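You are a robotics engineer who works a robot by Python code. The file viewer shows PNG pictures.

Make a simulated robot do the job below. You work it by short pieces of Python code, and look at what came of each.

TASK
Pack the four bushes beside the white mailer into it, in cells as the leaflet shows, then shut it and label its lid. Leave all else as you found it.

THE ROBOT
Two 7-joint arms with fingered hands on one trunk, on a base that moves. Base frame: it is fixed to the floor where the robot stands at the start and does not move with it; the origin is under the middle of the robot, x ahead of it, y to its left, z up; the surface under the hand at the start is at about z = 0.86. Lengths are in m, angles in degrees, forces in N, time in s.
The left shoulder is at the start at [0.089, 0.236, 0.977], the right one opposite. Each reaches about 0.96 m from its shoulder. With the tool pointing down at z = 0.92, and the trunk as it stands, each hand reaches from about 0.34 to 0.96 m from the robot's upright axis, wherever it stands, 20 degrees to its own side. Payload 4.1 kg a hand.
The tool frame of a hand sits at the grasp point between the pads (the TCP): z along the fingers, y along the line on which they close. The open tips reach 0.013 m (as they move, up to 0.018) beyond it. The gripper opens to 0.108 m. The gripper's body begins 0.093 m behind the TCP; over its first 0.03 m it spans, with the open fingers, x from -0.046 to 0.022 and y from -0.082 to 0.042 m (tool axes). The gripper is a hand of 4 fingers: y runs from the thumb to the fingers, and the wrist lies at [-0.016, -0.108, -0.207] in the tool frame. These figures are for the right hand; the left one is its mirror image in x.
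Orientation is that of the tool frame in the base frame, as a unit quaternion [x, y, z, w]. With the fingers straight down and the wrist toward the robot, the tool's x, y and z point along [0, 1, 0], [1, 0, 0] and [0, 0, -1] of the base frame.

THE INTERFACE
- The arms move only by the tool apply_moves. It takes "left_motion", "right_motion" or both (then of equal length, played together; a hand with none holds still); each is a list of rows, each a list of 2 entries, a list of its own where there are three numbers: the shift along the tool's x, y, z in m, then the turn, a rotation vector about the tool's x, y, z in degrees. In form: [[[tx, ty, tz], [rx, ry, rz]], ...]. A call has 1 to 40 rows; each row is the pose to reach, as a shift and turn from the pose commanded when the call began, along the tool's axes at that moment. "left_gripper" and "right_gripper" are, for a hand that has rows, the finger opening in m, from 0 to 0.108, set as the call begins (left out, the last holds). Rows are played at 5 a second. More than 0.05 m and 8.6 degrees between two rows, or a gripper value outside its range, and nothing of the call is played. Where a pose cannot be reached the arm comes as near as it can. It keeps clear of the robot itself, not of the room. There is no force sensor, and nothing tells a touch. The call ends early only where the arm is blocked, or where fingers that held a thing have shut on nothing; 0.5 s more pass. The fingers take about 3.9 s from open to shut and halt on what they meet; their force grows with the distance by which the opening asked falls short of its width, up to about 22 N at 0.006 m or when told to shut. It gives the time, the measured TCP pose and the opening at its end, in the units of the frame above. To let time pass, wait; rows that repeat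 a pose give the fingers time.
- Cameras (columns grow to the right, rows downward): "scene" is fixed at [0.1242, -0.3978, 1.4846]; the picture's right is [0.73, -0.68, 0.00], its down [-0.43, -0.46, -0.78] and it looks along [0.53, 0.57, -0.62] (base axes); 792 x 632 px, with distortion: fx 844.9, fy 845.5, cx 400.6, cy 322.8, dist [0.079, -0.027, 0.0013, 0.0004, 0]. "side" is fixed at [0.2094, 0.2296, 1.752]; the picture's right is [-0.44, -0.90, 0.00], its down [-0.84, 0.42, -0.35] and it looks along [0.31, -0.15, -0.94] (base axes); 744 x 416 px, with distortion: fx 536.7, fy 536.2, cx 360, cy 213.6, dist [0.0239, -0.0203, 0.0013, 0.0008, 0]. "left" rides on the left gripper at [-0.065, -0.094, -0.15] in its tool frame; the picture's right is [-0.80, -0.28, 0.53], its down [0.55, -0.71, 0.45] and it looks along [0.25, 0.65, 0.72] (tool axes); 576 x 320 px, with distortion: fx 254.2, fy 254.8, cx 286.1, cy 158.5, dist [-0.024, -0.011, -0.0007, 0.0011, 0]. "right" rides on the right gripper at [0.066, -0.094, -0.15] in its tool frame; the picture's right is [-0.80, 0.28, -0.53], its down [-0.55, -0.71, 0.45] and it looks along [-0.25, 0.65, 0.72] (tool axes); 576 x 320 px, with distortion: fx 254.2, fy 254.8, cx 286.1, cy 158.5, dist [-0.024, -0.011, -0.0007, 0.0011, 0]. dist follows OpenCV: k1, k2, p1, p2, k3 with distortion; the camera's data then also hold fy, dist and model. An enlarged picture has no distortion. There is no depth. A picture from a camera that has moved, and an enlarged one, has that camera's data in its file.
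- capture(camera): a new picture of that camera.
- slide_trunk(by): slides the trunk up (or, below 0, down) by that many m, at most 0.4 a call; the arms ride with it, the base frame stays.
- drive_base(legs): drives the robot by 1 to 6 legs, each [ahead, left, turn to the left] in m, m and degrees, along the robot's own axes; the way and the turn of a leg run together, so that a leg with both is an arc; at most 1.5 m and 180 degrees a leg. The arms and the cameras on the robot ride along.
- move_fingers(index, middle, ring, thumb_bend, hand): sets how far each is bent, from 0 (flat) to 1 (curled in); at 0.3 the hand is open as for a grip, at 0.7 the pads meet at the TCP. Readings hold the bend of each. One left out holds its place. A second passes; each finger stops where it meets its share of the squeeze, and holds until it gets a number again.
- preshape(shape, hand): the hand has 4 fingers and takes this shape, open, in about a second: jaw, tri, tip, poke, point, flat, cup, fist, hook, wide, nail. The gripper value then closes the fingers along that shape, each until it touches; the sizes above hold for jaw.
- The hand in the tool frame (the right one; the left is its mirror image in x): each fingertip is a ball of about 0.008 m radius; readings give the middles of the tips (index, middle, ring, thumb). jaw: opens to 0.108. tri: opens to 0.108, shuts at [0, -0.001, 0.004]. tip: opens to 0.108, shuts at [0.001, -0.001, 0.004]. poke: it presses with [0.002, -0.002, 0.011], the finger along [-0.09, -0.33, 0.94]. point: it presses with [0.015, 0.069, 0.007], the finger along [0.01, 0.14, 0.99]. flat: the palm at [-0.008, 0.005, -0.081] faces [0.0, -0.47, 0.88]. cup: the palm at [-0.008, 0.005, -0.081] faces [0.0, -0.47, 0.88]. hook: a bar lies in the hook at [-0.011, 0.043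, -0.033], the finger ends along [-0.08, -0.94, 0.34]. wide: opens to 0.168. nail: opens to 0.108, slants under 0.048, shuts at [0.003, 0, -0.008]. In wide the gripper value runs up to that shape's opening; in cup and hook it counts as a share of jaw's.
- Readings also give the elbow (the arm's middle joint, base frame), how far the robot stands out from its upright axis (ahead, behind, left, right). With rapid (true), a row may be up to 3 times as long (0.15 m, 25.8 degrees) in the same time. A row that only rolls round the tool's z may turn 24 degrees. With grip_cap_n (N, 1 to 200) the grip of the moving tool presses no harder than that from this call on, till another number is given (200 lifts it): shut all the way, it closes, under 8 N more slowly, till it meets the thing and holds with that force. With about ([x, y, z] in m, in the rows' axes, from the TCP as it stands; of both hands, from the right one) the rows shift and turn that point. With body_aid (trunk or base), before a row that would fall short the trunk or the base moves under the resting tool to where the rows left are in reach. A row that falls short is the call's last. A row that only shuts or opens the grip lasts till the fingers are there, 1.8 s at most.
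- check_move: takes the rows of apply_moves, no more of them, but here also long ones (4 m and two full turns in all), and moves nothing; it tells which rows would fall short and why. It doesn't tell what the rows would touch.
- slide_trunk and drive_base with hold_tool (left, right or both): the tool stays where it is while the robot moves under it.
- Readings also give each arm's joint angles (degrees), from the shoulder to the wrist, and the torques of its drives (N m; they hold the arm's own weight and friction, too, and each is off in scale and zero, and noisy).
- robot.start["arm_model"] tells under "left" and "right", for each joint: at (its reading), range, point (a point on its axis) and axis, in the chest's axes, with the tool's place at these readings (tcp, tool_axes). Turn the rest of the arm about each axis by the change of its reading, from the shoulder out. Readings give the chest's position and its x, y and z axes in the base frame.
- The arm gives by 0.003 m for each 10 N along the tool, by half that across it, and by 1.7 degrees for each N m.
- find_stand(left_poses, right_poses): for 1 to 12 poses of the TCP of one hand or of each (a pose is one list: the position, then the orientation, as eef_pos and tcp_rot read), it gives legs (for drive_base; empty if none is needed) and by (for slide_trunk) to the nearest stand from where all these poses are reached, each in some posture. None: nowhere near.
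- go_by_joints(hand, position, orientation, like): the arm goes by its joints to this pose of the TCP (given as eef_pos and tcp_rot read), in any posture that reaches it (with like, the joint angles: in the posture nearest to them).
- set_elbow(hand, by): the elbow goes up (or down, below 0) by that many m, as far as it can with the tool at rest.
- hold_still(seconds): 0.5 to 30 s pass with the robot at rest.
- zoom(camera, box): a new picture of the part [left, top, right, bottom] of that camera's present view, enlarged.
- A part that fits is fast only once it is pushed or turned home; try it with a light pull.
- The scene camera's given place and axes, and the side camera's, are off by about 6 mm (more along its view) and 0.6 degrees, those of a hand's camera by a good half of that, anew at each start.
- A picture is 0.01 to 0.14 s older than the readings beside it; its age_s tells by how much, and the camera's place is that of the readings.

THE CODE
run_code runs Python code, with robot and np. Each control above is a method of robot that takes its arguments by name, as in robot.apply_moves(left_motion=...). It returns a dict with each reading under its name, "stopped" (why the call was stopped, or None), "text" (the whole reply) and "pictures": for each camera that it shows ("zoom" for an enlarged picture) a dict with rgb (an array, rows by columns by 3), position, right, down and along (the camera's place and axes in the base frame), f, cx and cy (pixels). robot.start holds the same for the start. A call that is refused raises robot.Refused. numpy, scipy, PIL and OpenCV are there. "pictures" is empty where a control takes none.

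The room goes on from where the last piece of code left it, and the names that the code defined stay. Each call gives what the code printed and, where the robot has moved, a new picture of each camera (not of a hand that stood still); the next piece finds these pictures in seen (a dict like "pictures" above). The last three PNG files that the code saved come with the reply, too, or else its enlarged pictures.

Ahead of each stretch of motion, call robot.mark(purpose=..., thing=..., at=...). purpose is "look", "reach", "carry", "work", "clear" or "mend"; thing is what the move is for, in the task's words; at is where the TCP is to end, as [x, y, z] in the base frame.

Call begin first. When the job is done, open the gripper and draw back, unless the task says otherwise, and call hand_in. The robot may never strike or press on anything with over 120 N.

Request:
begin()

```text
The code runs in /workdir/runs/start0.
clock: 0.0
left_eef_pos: [0.5645, 0.3702, 1.0167]
left_tcp_rot: [0.707, 0.707, 0.0, -0.001]
left_gripper_width: 0.1079
left_shape: jaw
left_bend: [0.3, 0.3, 0.3, 0.3]
left_fingertips: [[-0.0083, 0.0604, 0.0041], [0.0096, 0.0625, 0.0038], [0.0273, 0.0619, -0.0006], [0.0068, -0.06, 0.0014]]
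left_joint angles: [58.5, 77.4, -13.3, 121.8, 81.1, -103.2, 50.6]
left_joint torques: [14.19, 10.97, 9.03, -1.81, -1.47, 0.35, 0.08]
left_elbow: [0.2716, 0.5716, 1.0023]
right_eef_pos: [0.6225, -0.1384, 1.0386]
right_tcp_rot: [0.707, 0.707, 0.0, -0.001]
right_gripper_width: 0.1078
right_shape: jaw
right_bend: [0.3, 0.3, 0.3, 0.3]
right_fingertips: [[0.0091, 0.0606, 0.0042], [-0.0106, 0.0615, 0.0032], [-0.0277, 0.0625, -0.0004], [-0.0071, -0.061, 0.0018]]
right_joint angles: [95.5, 56.7, -48.0, 91.7, -104.9, 99.7, -128.2]
right_joint torques: [20.52, 6.84, 7.62, -1.26, 0.15, -0.65, -0.01]
right_elbow: [0.3989, -0.4349, 1.1059]
trunk travel left (down, up): [-0.473, 0.467]
robot x, y, heading: [-0.0015, 0.0013, -0.1]
stands out: [0.704, 0.289, 0.655, 0.513]
chest position: [0.0048, 0.0007, 0.9661]
chest axes: [[1.0, 0.0, -0.004], [0.0, 1.0, -0.0008], [0.004, 0.0008, 1.0]]
at 0 s; pictures: scene, right, left, side
```

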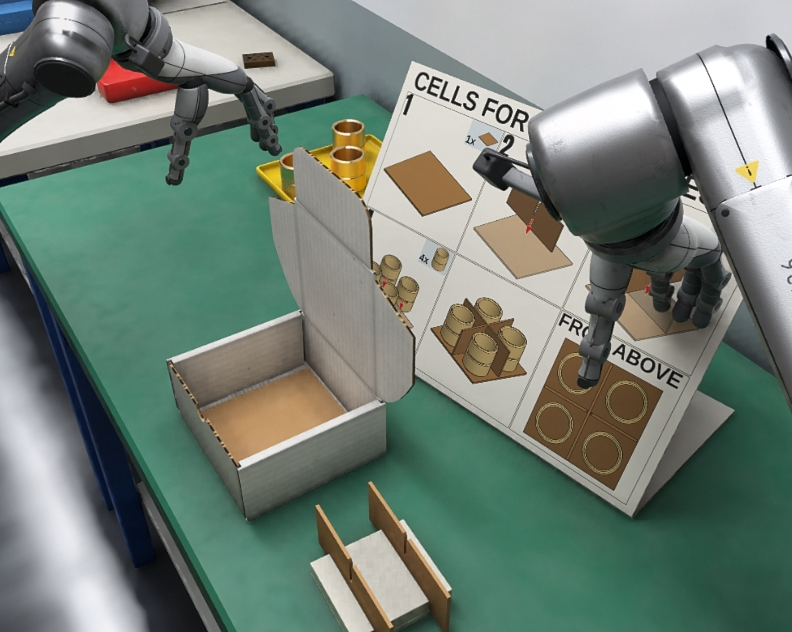

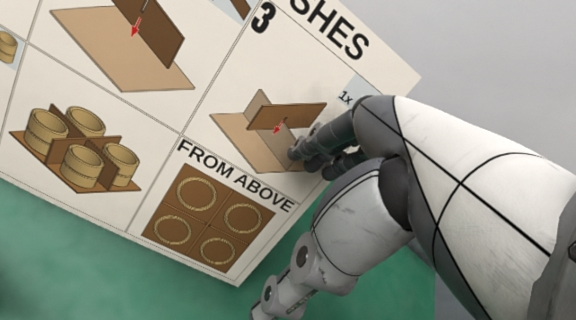

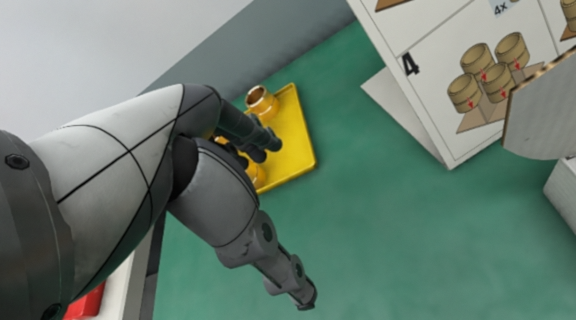

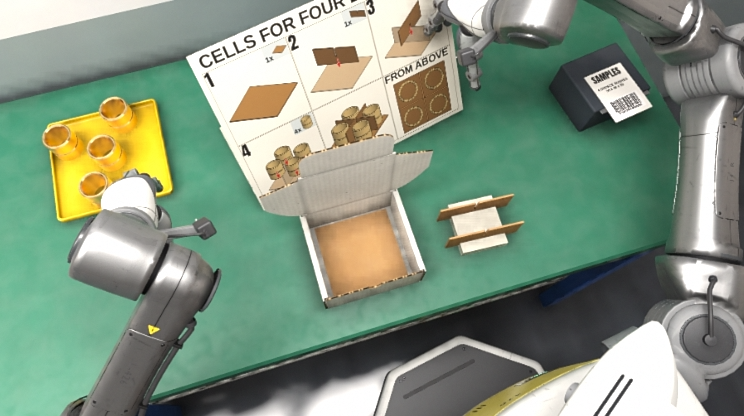

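```python
from PIL import Image
import json
print(robot.start.keys())
print(robot.start['arm_model'])
for k,v in robot.start['pictures'].items(): print(k,{a:b for a,b in v.items() if a!='rgb'})
Z={}
def zoom(cam,box,name=None):
    r=robot.zoom(camera=cam,box=box); p=r['pictures']['zoom']
    if name:
        Z[name]=p; Image.fromarray(p['rgb']).save(name+'.png')
    return p
p=zoom('side',[180,0,480,215],'leaf'); print({a:b for a,b in p.items() if a!='rgb'},p['rgb'].shape)
p=zoom('side',[250,120,450,320],'box')
p=zoom('side',[420,170,540,270],'div')
```

```text
dict_keys(['stopped', 'text', 'clock', 'left_eef_pos', 'left_tcp_rot', 'left_gripper_width', 'left_shape', 'left_bend', 'left_fingertips', 'left_joint angles', 'left_joint torques', 'left_elbow', 'right_eef_pos', 'right_tcp_rot', 'right_gripper_width', 'right_shape', 'right_bend', 'right_fingertips', 'right_joint angles', 'right_joint torques', 'right_elbow', 'trunk travel left (down, up)', 'robot x, y, heading', 'stands out', 'chest position', 'chest axes', 'pictures', 'arm_model'])
{'left': {'at': [58.45, 77.43, -13.29, 121.83, 81.08, -103.23, 50.64], 'range': [[-66.0, 170.0], [-23.0, 147.0], [-147.0, 147.0], [2.0, 144.0], [-164.0, 164.0], [-115.0, 115.0], [-172.0, 172.0]], 'point': [[0.0661, 0.1649, 0.0007], [0.0846, 0.2354, 0.0107], [0.1332, 0.3395, 0.012], [0.2679, 0.5721, 0.0358], [0.3276, 0.5114, 0.1058], [0.4466, 0.3837, 0.2613], [0.48, 0.3838, 0.2176]], 'axis': [[0.0012, -0.9551, -0.2963], [0.5199, -0.2525, 0.816], [-0.4229, -0.9061, -0.0109], [0.6028, -0.2723, -0.75], [-0.3518, 0.753, -0.5561], [-0.6141, -0.634, -0.47], [-0.6073, -0.0009, 0.7945]], 'slides': [False, False, False, False, False, False, False], 'tcp': [0.5563, 0.3678, 0.0551], 'tool_axes': [[-0.0004, 1.0, 0.0008], [1.0, 0.0003, 0.0068], [0.0068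, 0.0008, -1.0]]}, 'right': {'at': [95.47, 56.71, -48.0, 91.68, -104.86, 99.66, -128.22], 'range': [[-66.0, 170.0], [-23.0, 147.0], [-147.0, 147.0], [2.0, 144.0], [-164.0, 164.0], [-115.0, 115.0], [-172.0, 172.0]], 'point': [[0.0661, -0.1665, 0.0004], [0.0877, -0.233, 0.0232], [0.1758, -0.3004, 0.0532], [0.3941, -0.4337, 0.1393], [0.459, -0.3697, 0.2012], [0.5041, -0.1555, 0.2834], [0.5375, -0.1555, 0.2397]], 'axis': [[-0.0012, -0.9556, 0.2947], [0.0991, -0.2934, -0.9508], [0.7669, -0.5864, 0.2609], [-0.4979, -0.2872, 0.8183], [0.3823, 0.7742, 0.5043], [-0.6247, 0.6188, -0.4764], [0.6071, 0.0011, -0.7946]], 'slides': [False, False, False, False, False, False, False], 'tcp': [0.6137, -0.1391, 0.0772], 'tool_axes': [[-0.0006, 1.0, 0.0009], [1.0, 0.0006, 0.0066], [0.0066, 0.0009, -1.0]]}}
scene {'position': array([ 0.1242, -0.3978,  1.4846]), 'right': array([ 0.7314, -0.682 ,  0.    ]), 'down': array([-0.426 , -0.4568, -0.7809]), 'along': array([ 0.5326,  0.5712, -0.6246]), 'f': 844.9, 'cx': 400.6, 'cy': 322.8, 'fy': 845.5, 'dist': array([ 0.079 , -0.027 ,  0.0013,  0.0004,  0.    ]), 'model': 'radial', 'age_s': 0.078}
right {'position': array([ 0.5301, -0.0725,  1.1886]), 'right': array([ 0.2844, -0.7965,  0.5335]), 'down': array([-0.7056, -0.5507, -0.4459]), 'along': array([ 0.649 , -0.2497, -0.7187]), 'f': 254.2, 'cx': 286.1, 'cy': 158.5, 'fy': 254.8, 'dist': array([-0.024 , -0.011 , -0.0007,  0.0011,  0.    ]), 'model': 'radial', 'age_s': 0.024}
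left {'position': array([0.4738, 0.3037, 1.1687]), 'right': array([-0.2829, -0.7981, -0.532 ]), 'down': array([-0.7067,  0.5484, -0.4469]), 'along': array([ 0.6485,  0.2495, -0.7192]), 'f': 254.2, 'cx': 286.1, 'cy': 158.5, 'fy': 254.8, 'dist': array([-0.024 , -0.011 , -0.0007,  0.0011,  0.    ]), 'model': 'radial', 'age_s': 0.05}
side {'position': array([0.2094, 0.2296, 1.752 ]), 'right': array([-0.4437, -0.8962,  0.    ]), 'down': array([-0.8401,  0.416 , -0.348 ]), 'along': array([ 0.3119, -0.1544, -0.9375]), 'f': 536.7, 'cx': 360.0, 'cy': 213.6, 'fy': 536.2, 'dist': array([ 0.0239, -0.0203,  0.0013,  0.0008,  0.    ]), 'model': 'radial', 'age_s': 0.084}
{'position': array([0.2094, 0.2296, 1.752 ]), 'right': array([-0.4437, -0.8962,  0.    ]), 'down': array([-0.8401,  0.416 , -0.348 ]), 'along': array([ 0.3119, -0.1544, -0.9375]), 'f': 1041.4, 'cx': 430.0, 'cy': 414.1, 'age_s': 0.084} (417, 744, 3)
at 0 s; pictures: leaf.png, box.png, div.png
```

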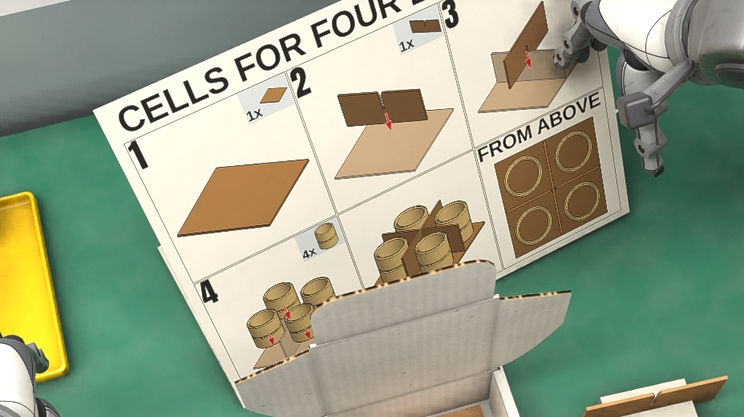

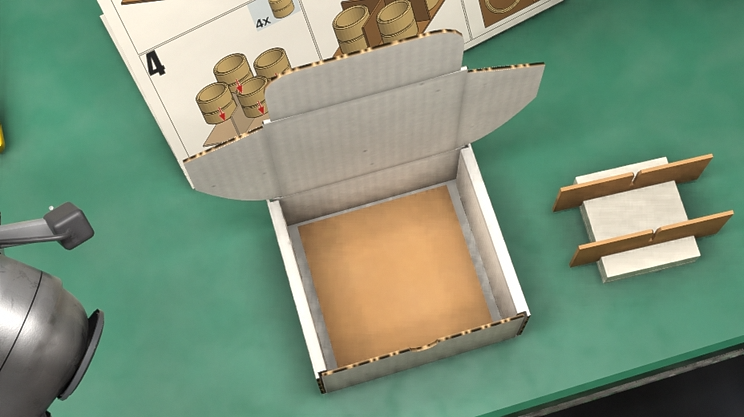

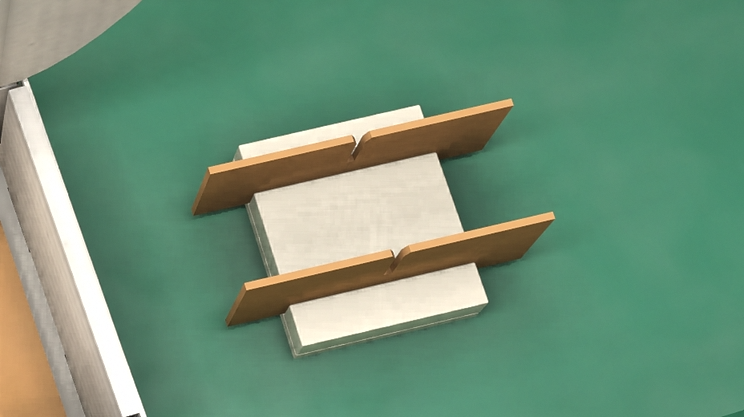

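```python
p=zoom('scene',[280,465,480,632],'div_sc')
p=zoom('scene',[140,280,440,540],'box_sc')
p=zoom('scene',[230,130,470,420],'lid_sc')
```

```text
at 0 s; pictures: div_sc.png, box_sc.png, lid_sc.png
```

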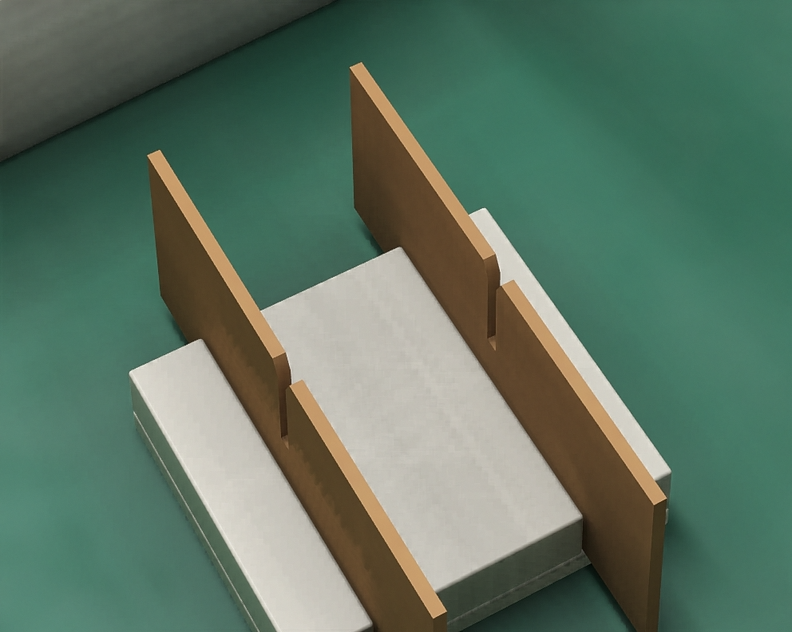

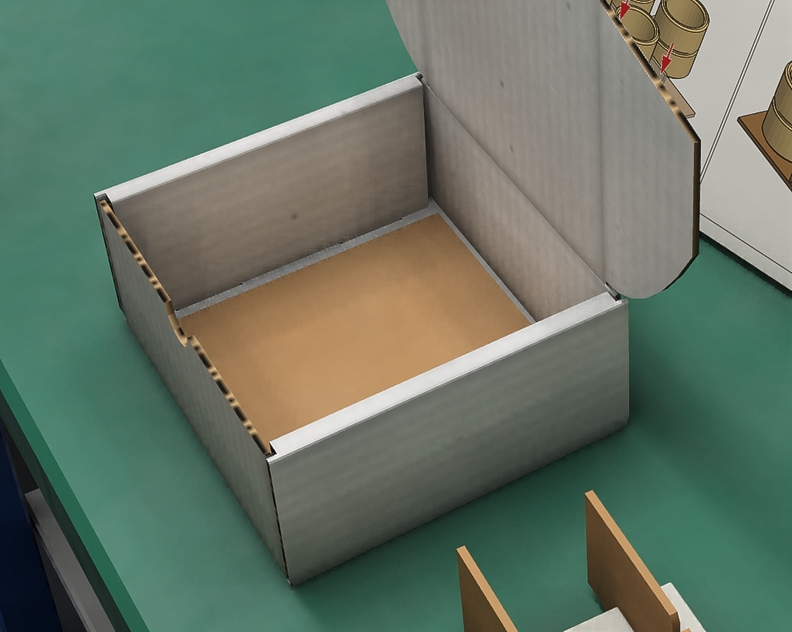

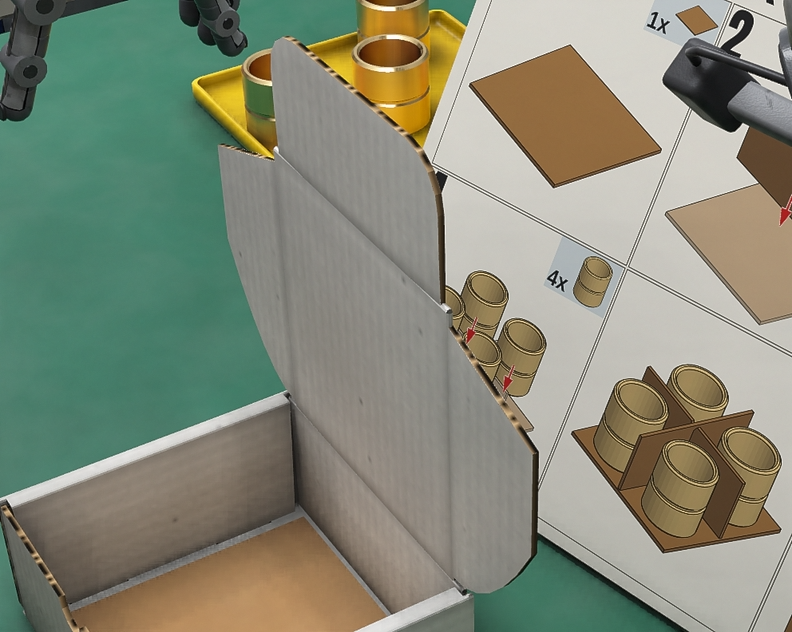

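```python
p=zoom('side',[20,85,200,230],'bush_side')
p=zoom('side',[530,30,680,145],'label_side')
p=zoom('scene',[245,100,395,220],'bush_sc')
```

```text
at 0 s; pictures: bush_side.png, label_side.png, bush_sc.png
```

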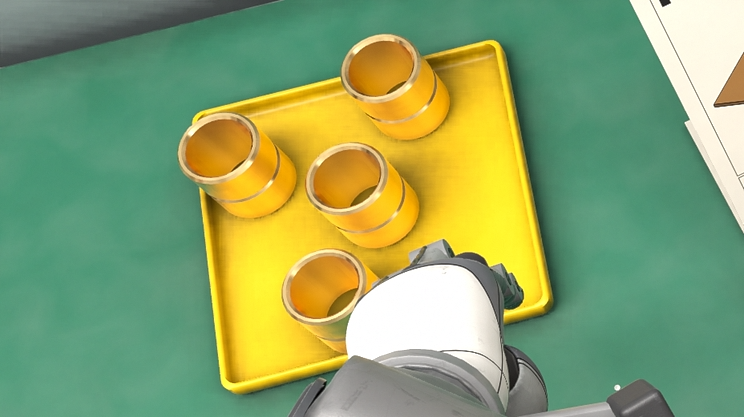

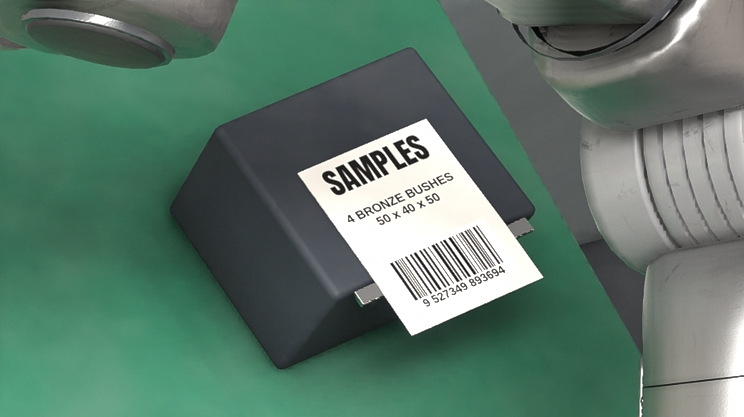

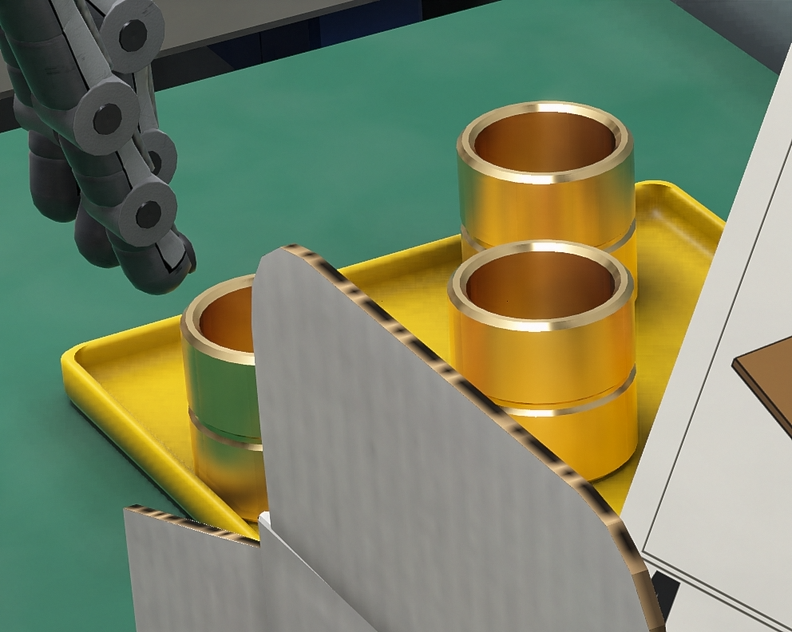

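```python
p=zoom('side',[280,0,450,100],'l23')
p=zoom('right',[170,40,400,200],'l3')
p=zoom('scene',[400,240,700,520],'l5')
```

```text
at 0 s; pictures: l23.png, l3.png, l5.png
```

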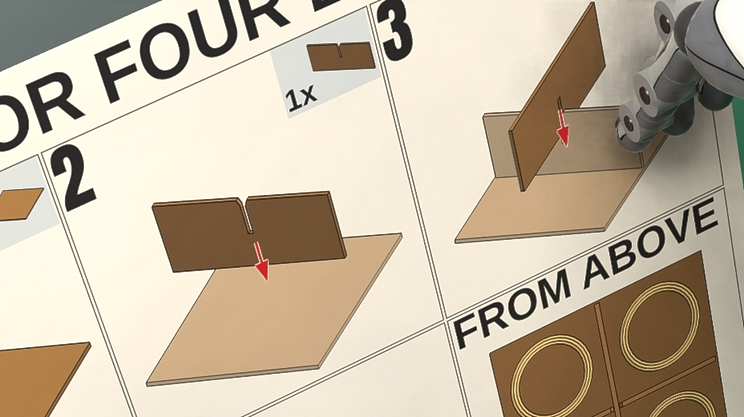

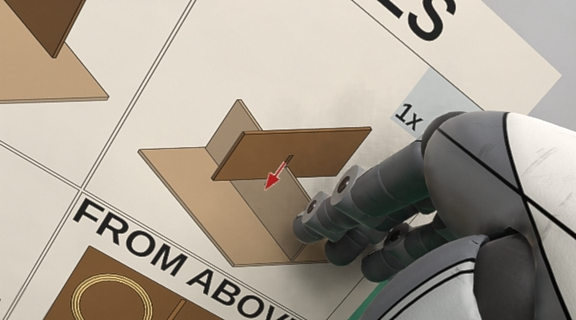

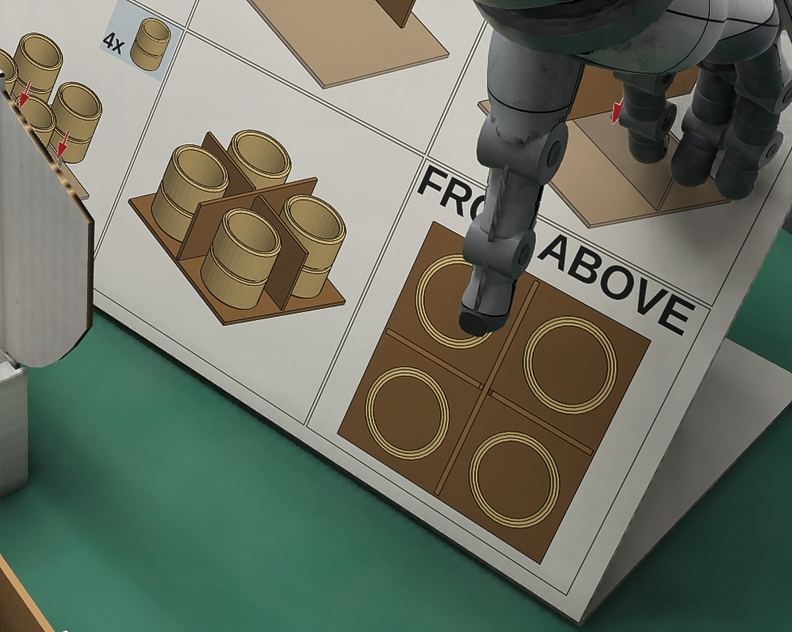

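```python
import cv2
from scipy.spatial.transform import Rotation as Rot
from scipy.optimize import least_squares
np.set_printoptions(precision=4,suppress=True,linewidth=160)
def camR(p): return np.array([p['right'],p['down'],p['along']],float)
def ray(p,uv):
    K=np.array([[p['f'],0,p['cx']],[0,p.get('fy',p['f']),p['cy']],[0,0,1.]])
    d=np.array(p.get('dist',np.zeros(5)),float)
    n=cv2.undistortPoints(np.array([[uv]],float),K,d)[0,0]
    v=camR(p).T@np.array([n[0],n[1],1.]); return np.array(p['position'],float),v/np.linalg.norm(v)
def proj(p,X):
    X=np.atleast_2d(np.array(X,float))
    K=np.array([[p['f'],0,p['cx']],[0,p.get('fy',p['f']),p['cy']],[0,0,1.]])
    d=np.array(p.get('dist',np.zeros(5)),float)
    Xc=(X-np.array(p['position']))@camR(p).T
    return cv2.projectPoints(Xc,np.zeros(3),np.zeros(3),K,d)[0][:,0]
def onz(p,uv,z):
    o,v=ray(p,uv); return o+v*(z-o[2])/v[2]
def tri(*obs):
    A=np.zeros((3,3));b=np.zeros(3);rs=[]
    for p,uv in obs:
        o,v=ray(p,uv);M=np.eye(3)-np.outer(v,v);A+=M;b+=M@o;rs.append((o,M))
    X=np.linalg.solve(A,b); return X,np.array([np.linalg.norm(M@(X-o)) for o,M in rs])
pairs={
'box FL top':(('box',(317,376)),('box_sc',(95,195))),
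'box FR top':(('box',(530,314)),('box_sc',(268,459))),
'box BR top':(('box',(472,144)),('box_sc',(627,299))),
'box BL top':(('box',(266,201)),('box_sc',(417,73))),
'lid TL':(('box',(264,123)),('lid_sc',(277,149))),
'lid TR':(('box',(467,69)),('lid_sc',(449,309))),
'wing L tip':(('box',(184,161)),('lid_sc',(220,145))),
'wing R tip':(('box',(544,64)),('lid_sc',(535,452))),
'far div L top':(('div',(210,170)),('div_sc',(356,65))),
'far div R top':(('div',(513,102)),('div_sc',(660,501))),
'near div L top':(('div',(245,286)),('div_sc',(154,152))),
'near div R top':(('div',(554,215)),('div_sc',(440,616))),
'far div L bot':(('div',(193,215)),('div_sc',(355,208))),
'near div L bot':(('div',(227,326)),('div_sc',(161,295))),
'pad BL':(('box',(298,226)),('box_sc',(437,212))),
'rack mid BL':(('div',(254,194)),('div_sc',(401,248))),
'rack mid BR':(('div',(437,154)),('div_sc',(582,517))),
'rack near FL':(('div',(302,345)),('div_sc',(130,372))),
'bush mid':(('bush_side',(347,178)),('bush_sc',(541,285))),
'bush farL':(('bush_side',(219,148)),('bush_sc',(545,141))),
'tray FL':(('bush_side',(224,388)),('bush_sc',(66,352))),
}
for k,v in pairs.items():
    print(k,*tri(*[(Z[a],uv) for a,uv in v]))
```

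```text
box FL top [0.3785 0.2077 0.9449] [0.0017 0.0017]
box FR top [0.3503 0.0467 0.9441] [0.0014 0.0014]
box BR top [0.492  0.0207 0.9441] [0.003 0.003]
box BL top [0.5203 0.1851 0.9431] [0.0027 0.0027]
lid TL [0.518  0.1713 1.0822] [0.0032 0.0032]
lid TR [0.4938 0.0337 1.0819] [0.003 0.003]
wing L tip [0.5276 0.2289 1.0563] [0.0026 0.0026]
wing R tip [ 0.4846 -0.0242  1.053 ] [0.0021 0.0021]
far div L top [ 0.431  -0.0282  0.9265] [0.0015 0.0015]
far div R top [ 0.4025 -0.1512  0.9251] [0.001 0.001]
near div L top [ 0.383  -0.0167  0.9265] [0.0014 0.0014]
near div R top [ 0.3545 -0.1401  0.9248] [0.0008 0.0008]
far div L bot [ 0.4298 -0.0275  0.877 ] [0.0014 0.0014]
near div L bot [ 0.3816 -0.0163  0.8775] [0.0013 0.0013]
pad BL [0.512  0.1672 0.8807] [0.0024 0.0024]
rack mid BL [ 0.4236 -0.0507  0.8898] [0.0014 0.0014]
rack mid BR [ 0.4053 -0.1272  0.8896] [0.0014 0.0014]
rack near FL [ 0.3587 -0.0356  0.8904] [0.0012 0.0012]
bush mid [0.7945 0.4352 0.9285] [0.0048 0.0048]
bush farL [0.8484 0.498  0.9294] [0.0054 0.0054]
tray FL [0.7188 0.5509 0.891 ] [0.0054 0.0054]
at 0 s; pictures: none, as the robot has not moved
```

```python
from PIL import ImageDraw
S=robot.start
def pose(r,h): return np.array(r[h+'_eef_pos'],float),Rot.from_quat(r[h+'_tcp_rot'])
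def tips(r,h):
    p,R=pose(r,h); return p+R.apply(np.array(r[h+'_fingertips']))
def overlay(p,pts,name,rad=None,lines=None,scale=1):
    im=Image.fromarray(p['rgb']).convert('RGB')
    if scale!=1: im=im.resize((im.width*scale,im.height*scale),Image.LANCZOS)
    d=ImageDraw.Draw(im)
    f=lambda uv:(uv+0.5)*scale-0.5
    if pts is not None and len(pts):
        for X,uv in zip(pts,proj(p,pts)):
            uv=f(uv)
            r=3 if rad is None else scale*rad*p['f']/((X-p['position'])@p['along'])
            d.ellipse([uv[0]-r,uv[1]-r,uv[0]+r,uv[1]+r],outline=(255,0,0))
    for L in (lines or []):
        L=np.array(L); P=np.vstack([np.linspace(L[i],L[i+1],10) for i in range(len(L)-1)])
        d.line([tuple(f(u)) for u in proj(p,P)],fill=(255,0,255))
    im.save(name+'.png')
p=zoom('scene',[155,100,295,200]);Z['tipL_sc']=p;overlay(p,tips(S,'left'),'a',0.008)
p=zoom('scene',[570,280,730,400]);Z['tipR_sc']=p;overlay(p,tips(S,'right'),'b',0.008)
p=zoom('side',[400,10,530,95]);Z['tipR_si']=p;overlay(p,tips(S,'right'),'c',0.008)
```

```text
at 0 s; pictures: a.png, b.png, c.png
```

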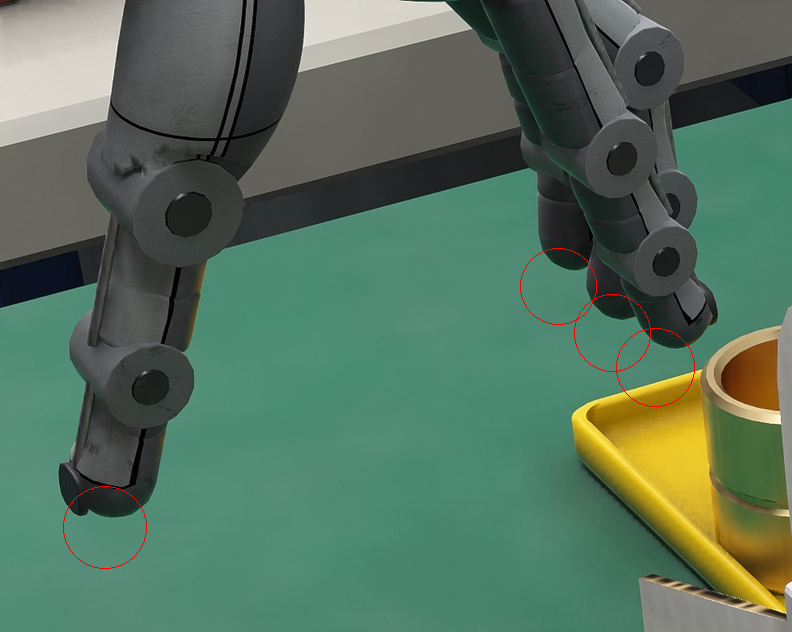

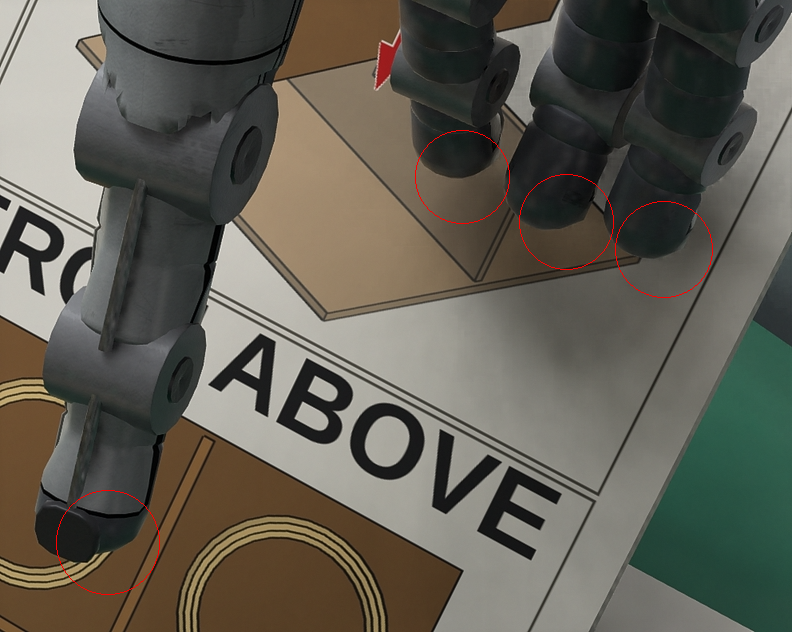

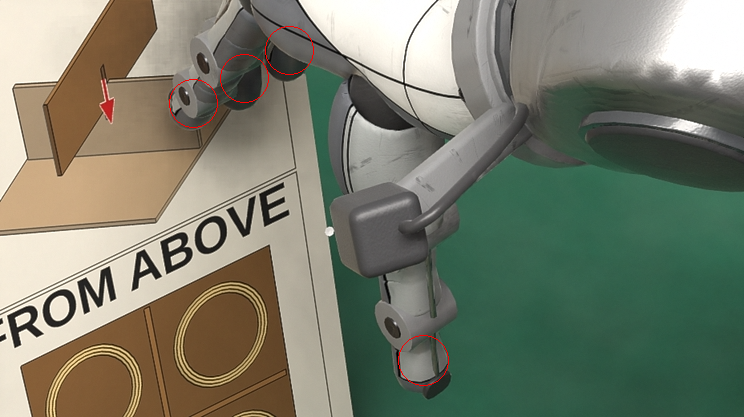

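```python
print(proj(Z['tipR_si'],S['pictures']['right']['position']),proj(Z['bush_side'],S['pictures']['left']['position']))
p=zoom('left',[200,70,380,200]);Z['L0a']=p;overlay(p,tips(S,'left'),'a',0.008)
p=zoom('left',[340,0,576,250]);Z['L0b']=p;overlay(p,None,'b',scale=2)
p=zoom('left',[240,240,380,320]);Z['L0c']=p;overlay(p,tips(S,'left'),'c',0.008)
```

```text
[[359.6026 221.482 ]] [[629.5743 399.1237]]
at 0 s; pictures: a.png, b.png, c.png
```

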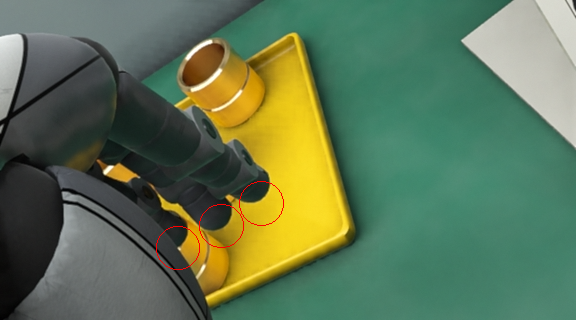

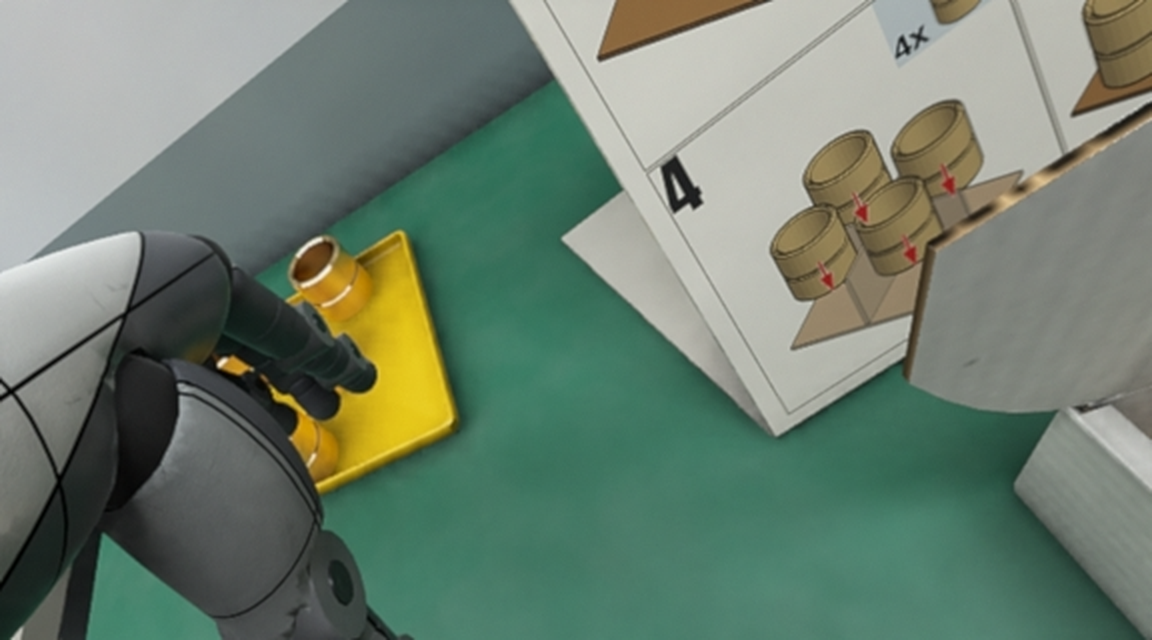

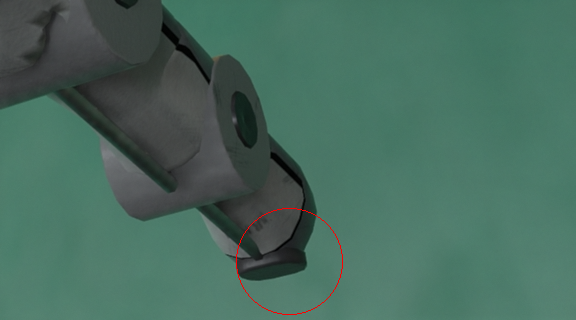

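```python
p=zoom('right',[110,110,400,320]);Z['R0a']=p;overlay(p,tips(S,'right'),'a',0.008,scale=2)
p=zoom('side',[370,40,490,150]);Z['leafR_si']=p;overlay(p,None,'b',scale=2)
p=zoom('side',[180,40,330,215]);Z['leafL_si']=p;overlay(p,None,'c',scale=2)
```

```text
at 0 s; pictures: a.png, b.png, c.png
```

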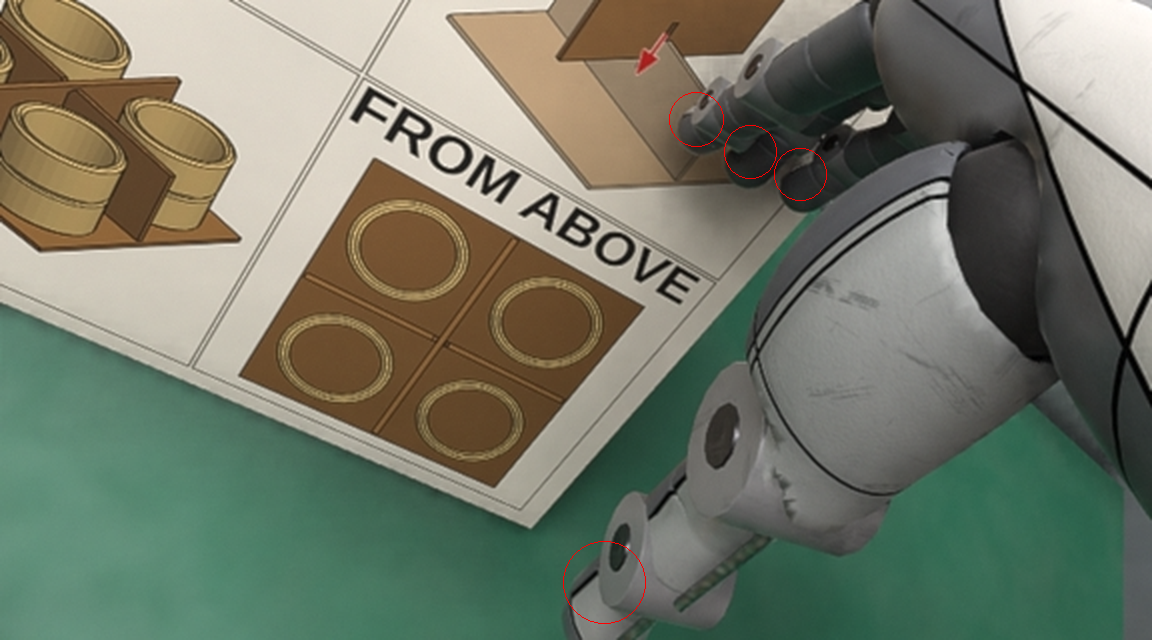

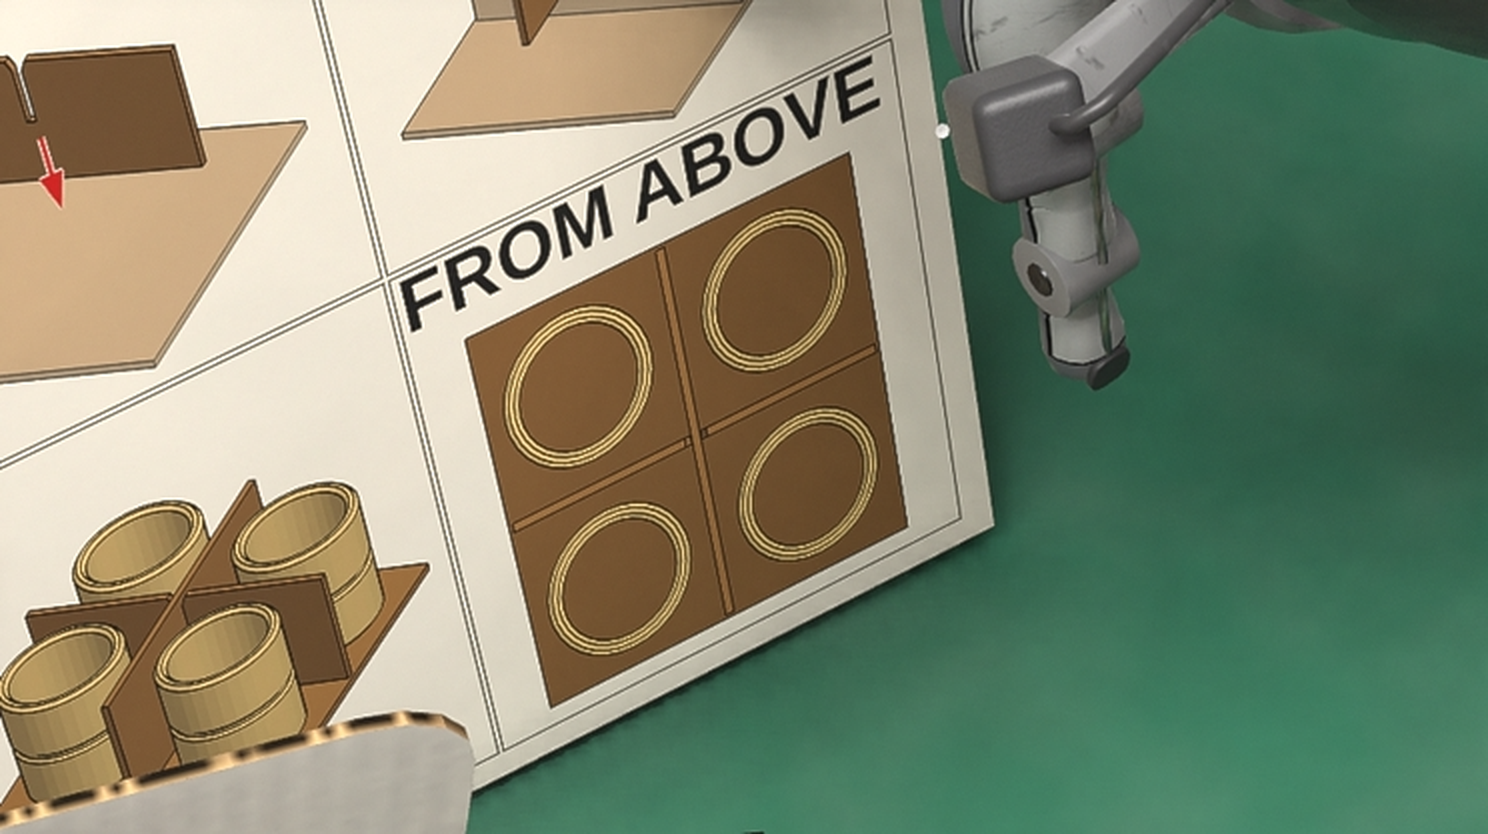

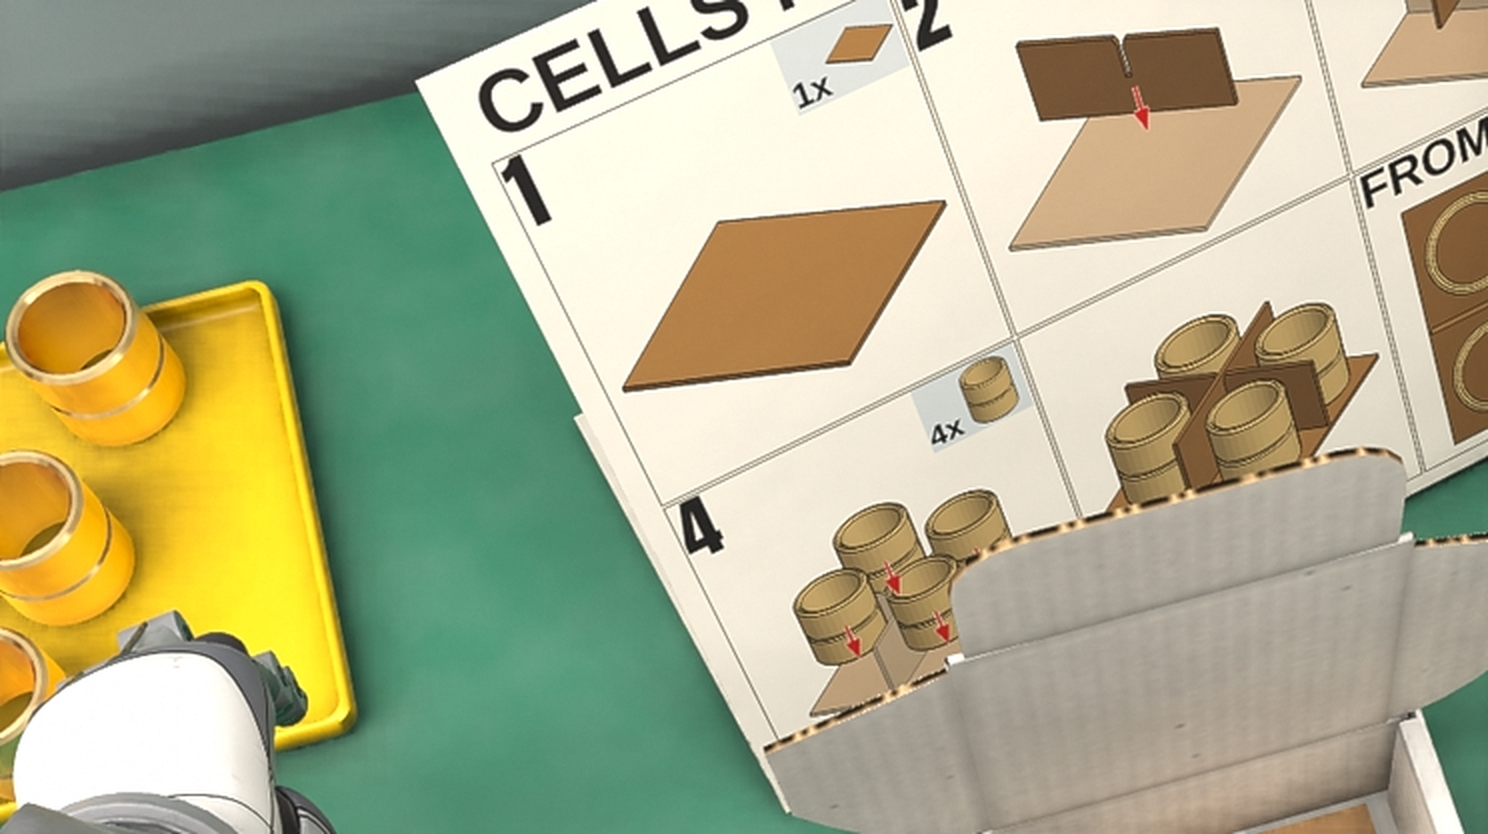

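```python
def camid(p):
    if 'cam' in p: return p['cam']
    pos=np.array(p['position'])
    if np.linalg.norm(pos-[0.1242,-0.3978,1.4846])<1e-3: return 'scene'
    if np.linalg.norm(pos-[0.2094,0.2296,1.752])<1e-3: return 'side'
    return 'left' if pos[1]>0.1 else 'right'
for k in Z: Z[k]['cam']=camid(Z[k])
for k in S['pictures']:
    Z[k+'0']=dict(S['pictures'][k],cam=k)
CAMS=['scene','side','left','right']
CORR={c:np.zeros(6) for c in CAMS}
def fix(p,corr=None):
    c=(corr or CORR)[p['cam']]; R=camR(p)
    u,_,vt=np.linalg.svd(R);R=u@vt
    q=dict(p); q['position']=np.array(p['position'])+R.T@c[:3]
    R2=Rot.from_rotvec(c[3:]).as_matrix()@R
    q['right'],q['down'],q['along']=R2; return q
def zoom(cam,box,name=None):
    r=robot.zoom(camera=cam,box=[int(b) for b in box]); p=r['pictures']['zoom']; p['cam']=cam
    if name:
        Z[name]=p; Image.fromarray(p['rgb']).save(name+'.png')
    return p
h=lambda u,v:((u+.5)/2-.5,(v+.5)/2-.5)
PT={k:list(v) for k,v in pairs.items() if k not in('rack near FL','tray FL')}
PT.update({
'ab TL':[('leafR_si',h(466,341)),('l5',(435,222)),('R0a',h(374,158))],
'ab TR':[('leafR_si',h(849,153)),('l5',(650,341)),('R0a',h(644,307))],
'ab BR':[('leafR_si',h(907,526)),('l5',(541,563)),('R0a',h(496,487))],
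'ab BL':[('leafR_si',h(552,707)),('l5',(338,432)),('R0a',h(240,375))],
'leaf BR':[('leafR_si',h(993,525)),('l5',(580,624)),('R0a',h(530,528))],
'cross R':[('leafR_si',h(385,279)),('l5',(422,153)),('R0a',h(362,75))],
'cross L':[('leafL_si',h(1014,337)),('lid_sc',(627,265))],
'p1 L':[('leafL_si',h(624,388)),('lid_sc',(470,86)),('L0b',h(599,58))],
'p1 R':[('leafL_si',h(945,202)),('lid_sc',(661,150))],
'edge 14':[('leafL_si',h(664,507)),('L0b',h(646,171)),('lid_sc',(433,169))],
'leaf BL':[('leafL_si',h(787,811)),('L0b',h(776,436))],
'leaf foot':[('leafL_si',h(574,417)),('L0b',h(562,238))],
'bush farR':[('bush_side',(381,68)),('L0a',(203,64))],
})
PT['wing L tip'].append(('L0b',h(929,245)))
tl,tr=tips(S,'left'),tips(S,'right')
KN=[(tl[3],'tipL_sc',(112,476)),(tl[0],'tipL_sc',(671,309)),(tl[1],'tipL_sc',(623,281)),(tl[2],'tipL_sc',(574,232)),
(tr[3],'tipR_sc',(100,505)),(tr[0],'tipR_sc',(456,134)),(tr[1],'tipR_sc',(556,182)),(tr[2],'tipR_sc',(653,212)),
(tr[3],'tipR_si',(423,367)),(tr[0],'tipR_si',(194,106)),(tr[1],'tipR_si',(243,86)),(tr[2],'tipR_si',(290,57)),
(tl[0],'L0a',(249,182)),(tl[1],'L0a',(211,209)),(tl[2],'L0a',(167,231)),(tl[3],'L0c',(262,212)),
(tr[0],'R0a',h(702,129)),(tr[1],'R0a',h(751,162)),(tr[2],'R0a',h(802,186))]
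LEVEL=[['box FL top','box FR top','box BR top','box BL top'],['far div L top','far div R top','near div L top','near div R top'],['bush mid','bush farL','bush farR'],['leaf BR','leaf BL'],['lid TL','lid TR']]
def perp(p,uv,X):
    o,v=ray(p,uv); d=X-o; return d-v*(d@v)
def BA(verbose=True):
    global CORR
    def res(x):
        c={n:x[6*i:6*i+6] for i,n in enumerate(CAMS)}
        used={a for v in PT.values() for a,_ in v}|{a for _,a,_ in KN}
        F={k:fix(Z[k],c) for k in used}
        r=[]
        for n in CAMS:
            s=1 if n in('scene','side') else 0.6
            r+=list(c[n][:3]/(np.array([.005,.005,.008])*s))+list(c[n][3:]/np.radians(0.5*s))
        X={}
        for k,v in PT.items():
            X[k]=tri(*[(F[a],uv) for a,uv in v])[0]
            sg=0.001 if k.startswith(('box','lid','wing')) else 0.0004
            for a,uv in v: r+=list(perp(F[a],uv,X[k])/sg)
        for P,a,uv in KN: r+=list(perp(F[a],uv,P)/0.001)
        for g in LEVEL:
            z=np.array([X[k][2] for k in g]); r+=list((z-z.mean())/0.0007)
        res.X=X;res.F=F
        return np.array(r)
    s=least_squares(res,np.concatenate([CORR[c] for c in CAMS]),x_scale=0.005)
    CORR={n:s.x[6*i:6*i+6] for i,n in enumerate(CAMS)}; res(s.x)
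    print('cost',s.cost)
    for n in CAMS: print(n,CORR[n][:3],np.degrees(CORR[n][3:]))
    if verbose:
        for k,v in PT.items(): print(k,*tri(*[(res.F[a],uv) for a,uv in v]))
        for P,a,uv in KN: print(a,perp(res.F[a],uv,P))
    return res.X
X=BA()
print(proj(fix(Z['tipR_si']),fix(Z['right0'])['position']),(329,231),proj(fix(Z['bush_side']),fix(Z['left0'])['position']),(617,388))
```

```text
cost 42.34771617368044
scene [ 0.0051  0.0007 -0.0037] [0.5595 0.3389 0.2219]
side [-0.0023 -0.0017 -0.0062] [ 0.1464 -0.1177  0.0326]
left [ 0.0047  0.0072 -0.0042] [-0.155   0.0532 -0.0493]
right [-0.001  -0.0019  0.0014] [-0.4636 -0.0248 -0.0332]
box FL top [0.378  0.2094 0.9322] [0.0005 0.0005]
box FR top [0.3495 0.045  0.9334] [0.0001 0.0001]
box BR top [0.4934 0.019  0.9335] [0.0011 0.0011]
box BL top [0.5222 0.1866 0.9305] [0. 0.]
lid TL [0.5204 0.1727 1.0727] [0.0005 0.0005]
lid TR [0.4957 0.0325 1.0739] [0.0009 0.0009]
wing L tip [0.5306 0.2321 1.0448] [0.0007 0.0004 0.0005]
wing R tip [ 0.4862 -0.0265  1.0451] [0.0003 0.0003]
far div L top [ 0.4315 -0.031   0.9162] [0.0001 0.0001]
far div R top [ 0.4028 -0.156   0.9161] [0. 0.]
near div L top [ 0.3828 -0.0195  0.9161] [0. 0.]
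near div R top [ 0.354  -0.1449  0.9157] [0.0001 0.0001]
far div L bot [ 0.4302 -0.0304  0.8656] [0.0001 0.0001]
near div L bot [ 0.3812 -0.0191  0.866 ] [0.0001 0.0001]
pad BL [0.5135 0.1682 0.867 ] [0.0002 0.0002]
rack mid BL [ 0.4239 -0.0539  0.8789] [0. 0.]
rack mid BR [ 0.4054 -0.1317  0.8796] [0.0003 0.0003]
bush mid [0.8012 0.4429 0.9126] [0.0001 0.0001]
bush farL [0.8561 0.5072 0.9127] [0.0003 0.0003]
ab TL [ 0.6588 -0.056   0.964 ] [0.0003 0.0004 0.0004]
ab TR [ 0.664  -0.1594  0.9645] [0.0001 0.0002 0.0002]
ab BR [ 0.6125 -0.1623  0.875 ] [0.0003 0.0001 0.0003]
ab BL [ 0.6065 -0.0585  0.8757] [0.0002 0.0002 0.0001]
leaf BR [ 0.6081 -0.1868  0.8629] [0.0003 0.0001 0.0004]
cross R [ 0.6678 -0.0393  0.9865] [0.0003 0.0004 0.0006]
cross L [0.6619 0.0951 0.9858] [0.0003 0.0003]
p1 L [0.6779 0.2241 1.0237] [0.0005 0.0003 0.0003]
p1 R [0.6901 0.103  1.0343] [0.0001 0.0001]
edge 14 [0.6555 0.2283 0.9829] [0.0002 0.0008 0.001 ]
leaf BL [0.5864 0.2341 0.8623] [0. 0.]
leaf foot [0.7781 0.2449 0.862 ] [0.0001 0.0001]
bush farR [0.8669 0.4011 0.912 ] [0. 0.]
tipL_sc [ 0.0007 -0.0003  0.0001]
tipL_sc [-0.0015  0.0002 -0.0013]
tipL_sc [-0.0001 -0.     -0.0002]
tipL_sc [-0.001   0.0004 -0.0005]
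tipR_sc [0.     0.0012 0.0007]
tipR_sc [-0.0003  0.     -0.0003]
tipR_sc [ 0.0001 -0.0002  0.0001]
tipR_sc [0.0003 0.     0.0003]
tipR_si [ 0.001  -0.0001  0.0005]
tipR_si [-0.0003  0.0004 -0.0004]
tipR_si [ 0.0006 -0.0006  0.0007]
tipR_si [0.0007 0.0002 0.0004]
L0a [-0.0011  0.0007 -0.0009]
L0a [0.0001 0.0001 0.0002]
L0a [ 0.0001 -0.0003 -0.    ]
L0c [0.0014 0.0001 0.0004]
R0a [-0.0007  0.     -0.0007]
R0a [-0.0003 -0.001   0.0002]
R0a [-0.0002 -0.0009  0.0004]
[[349.9305 226.4593]] (329, 231) [[648.4258 419.3271]] (617, 388)
at 0 s; pictures: none, as the robot has not moved
```

```python
p=zoom('side',[290,180,435,312],'bx_si');overlay(p,None,'a',scale=2)
p=zoom('side',[255,125,440,225],'lid_si');overlay(p,None,'b',scale=2)
p=zoom('scene',[150,340,290,480],'bxf_sc');overlay(p,None,'c',scale=2)
import os
for n in 'abc': os.utime(n+'.png')
```

```text
at 0 s; pictures: a.png, b.png, c.png
```

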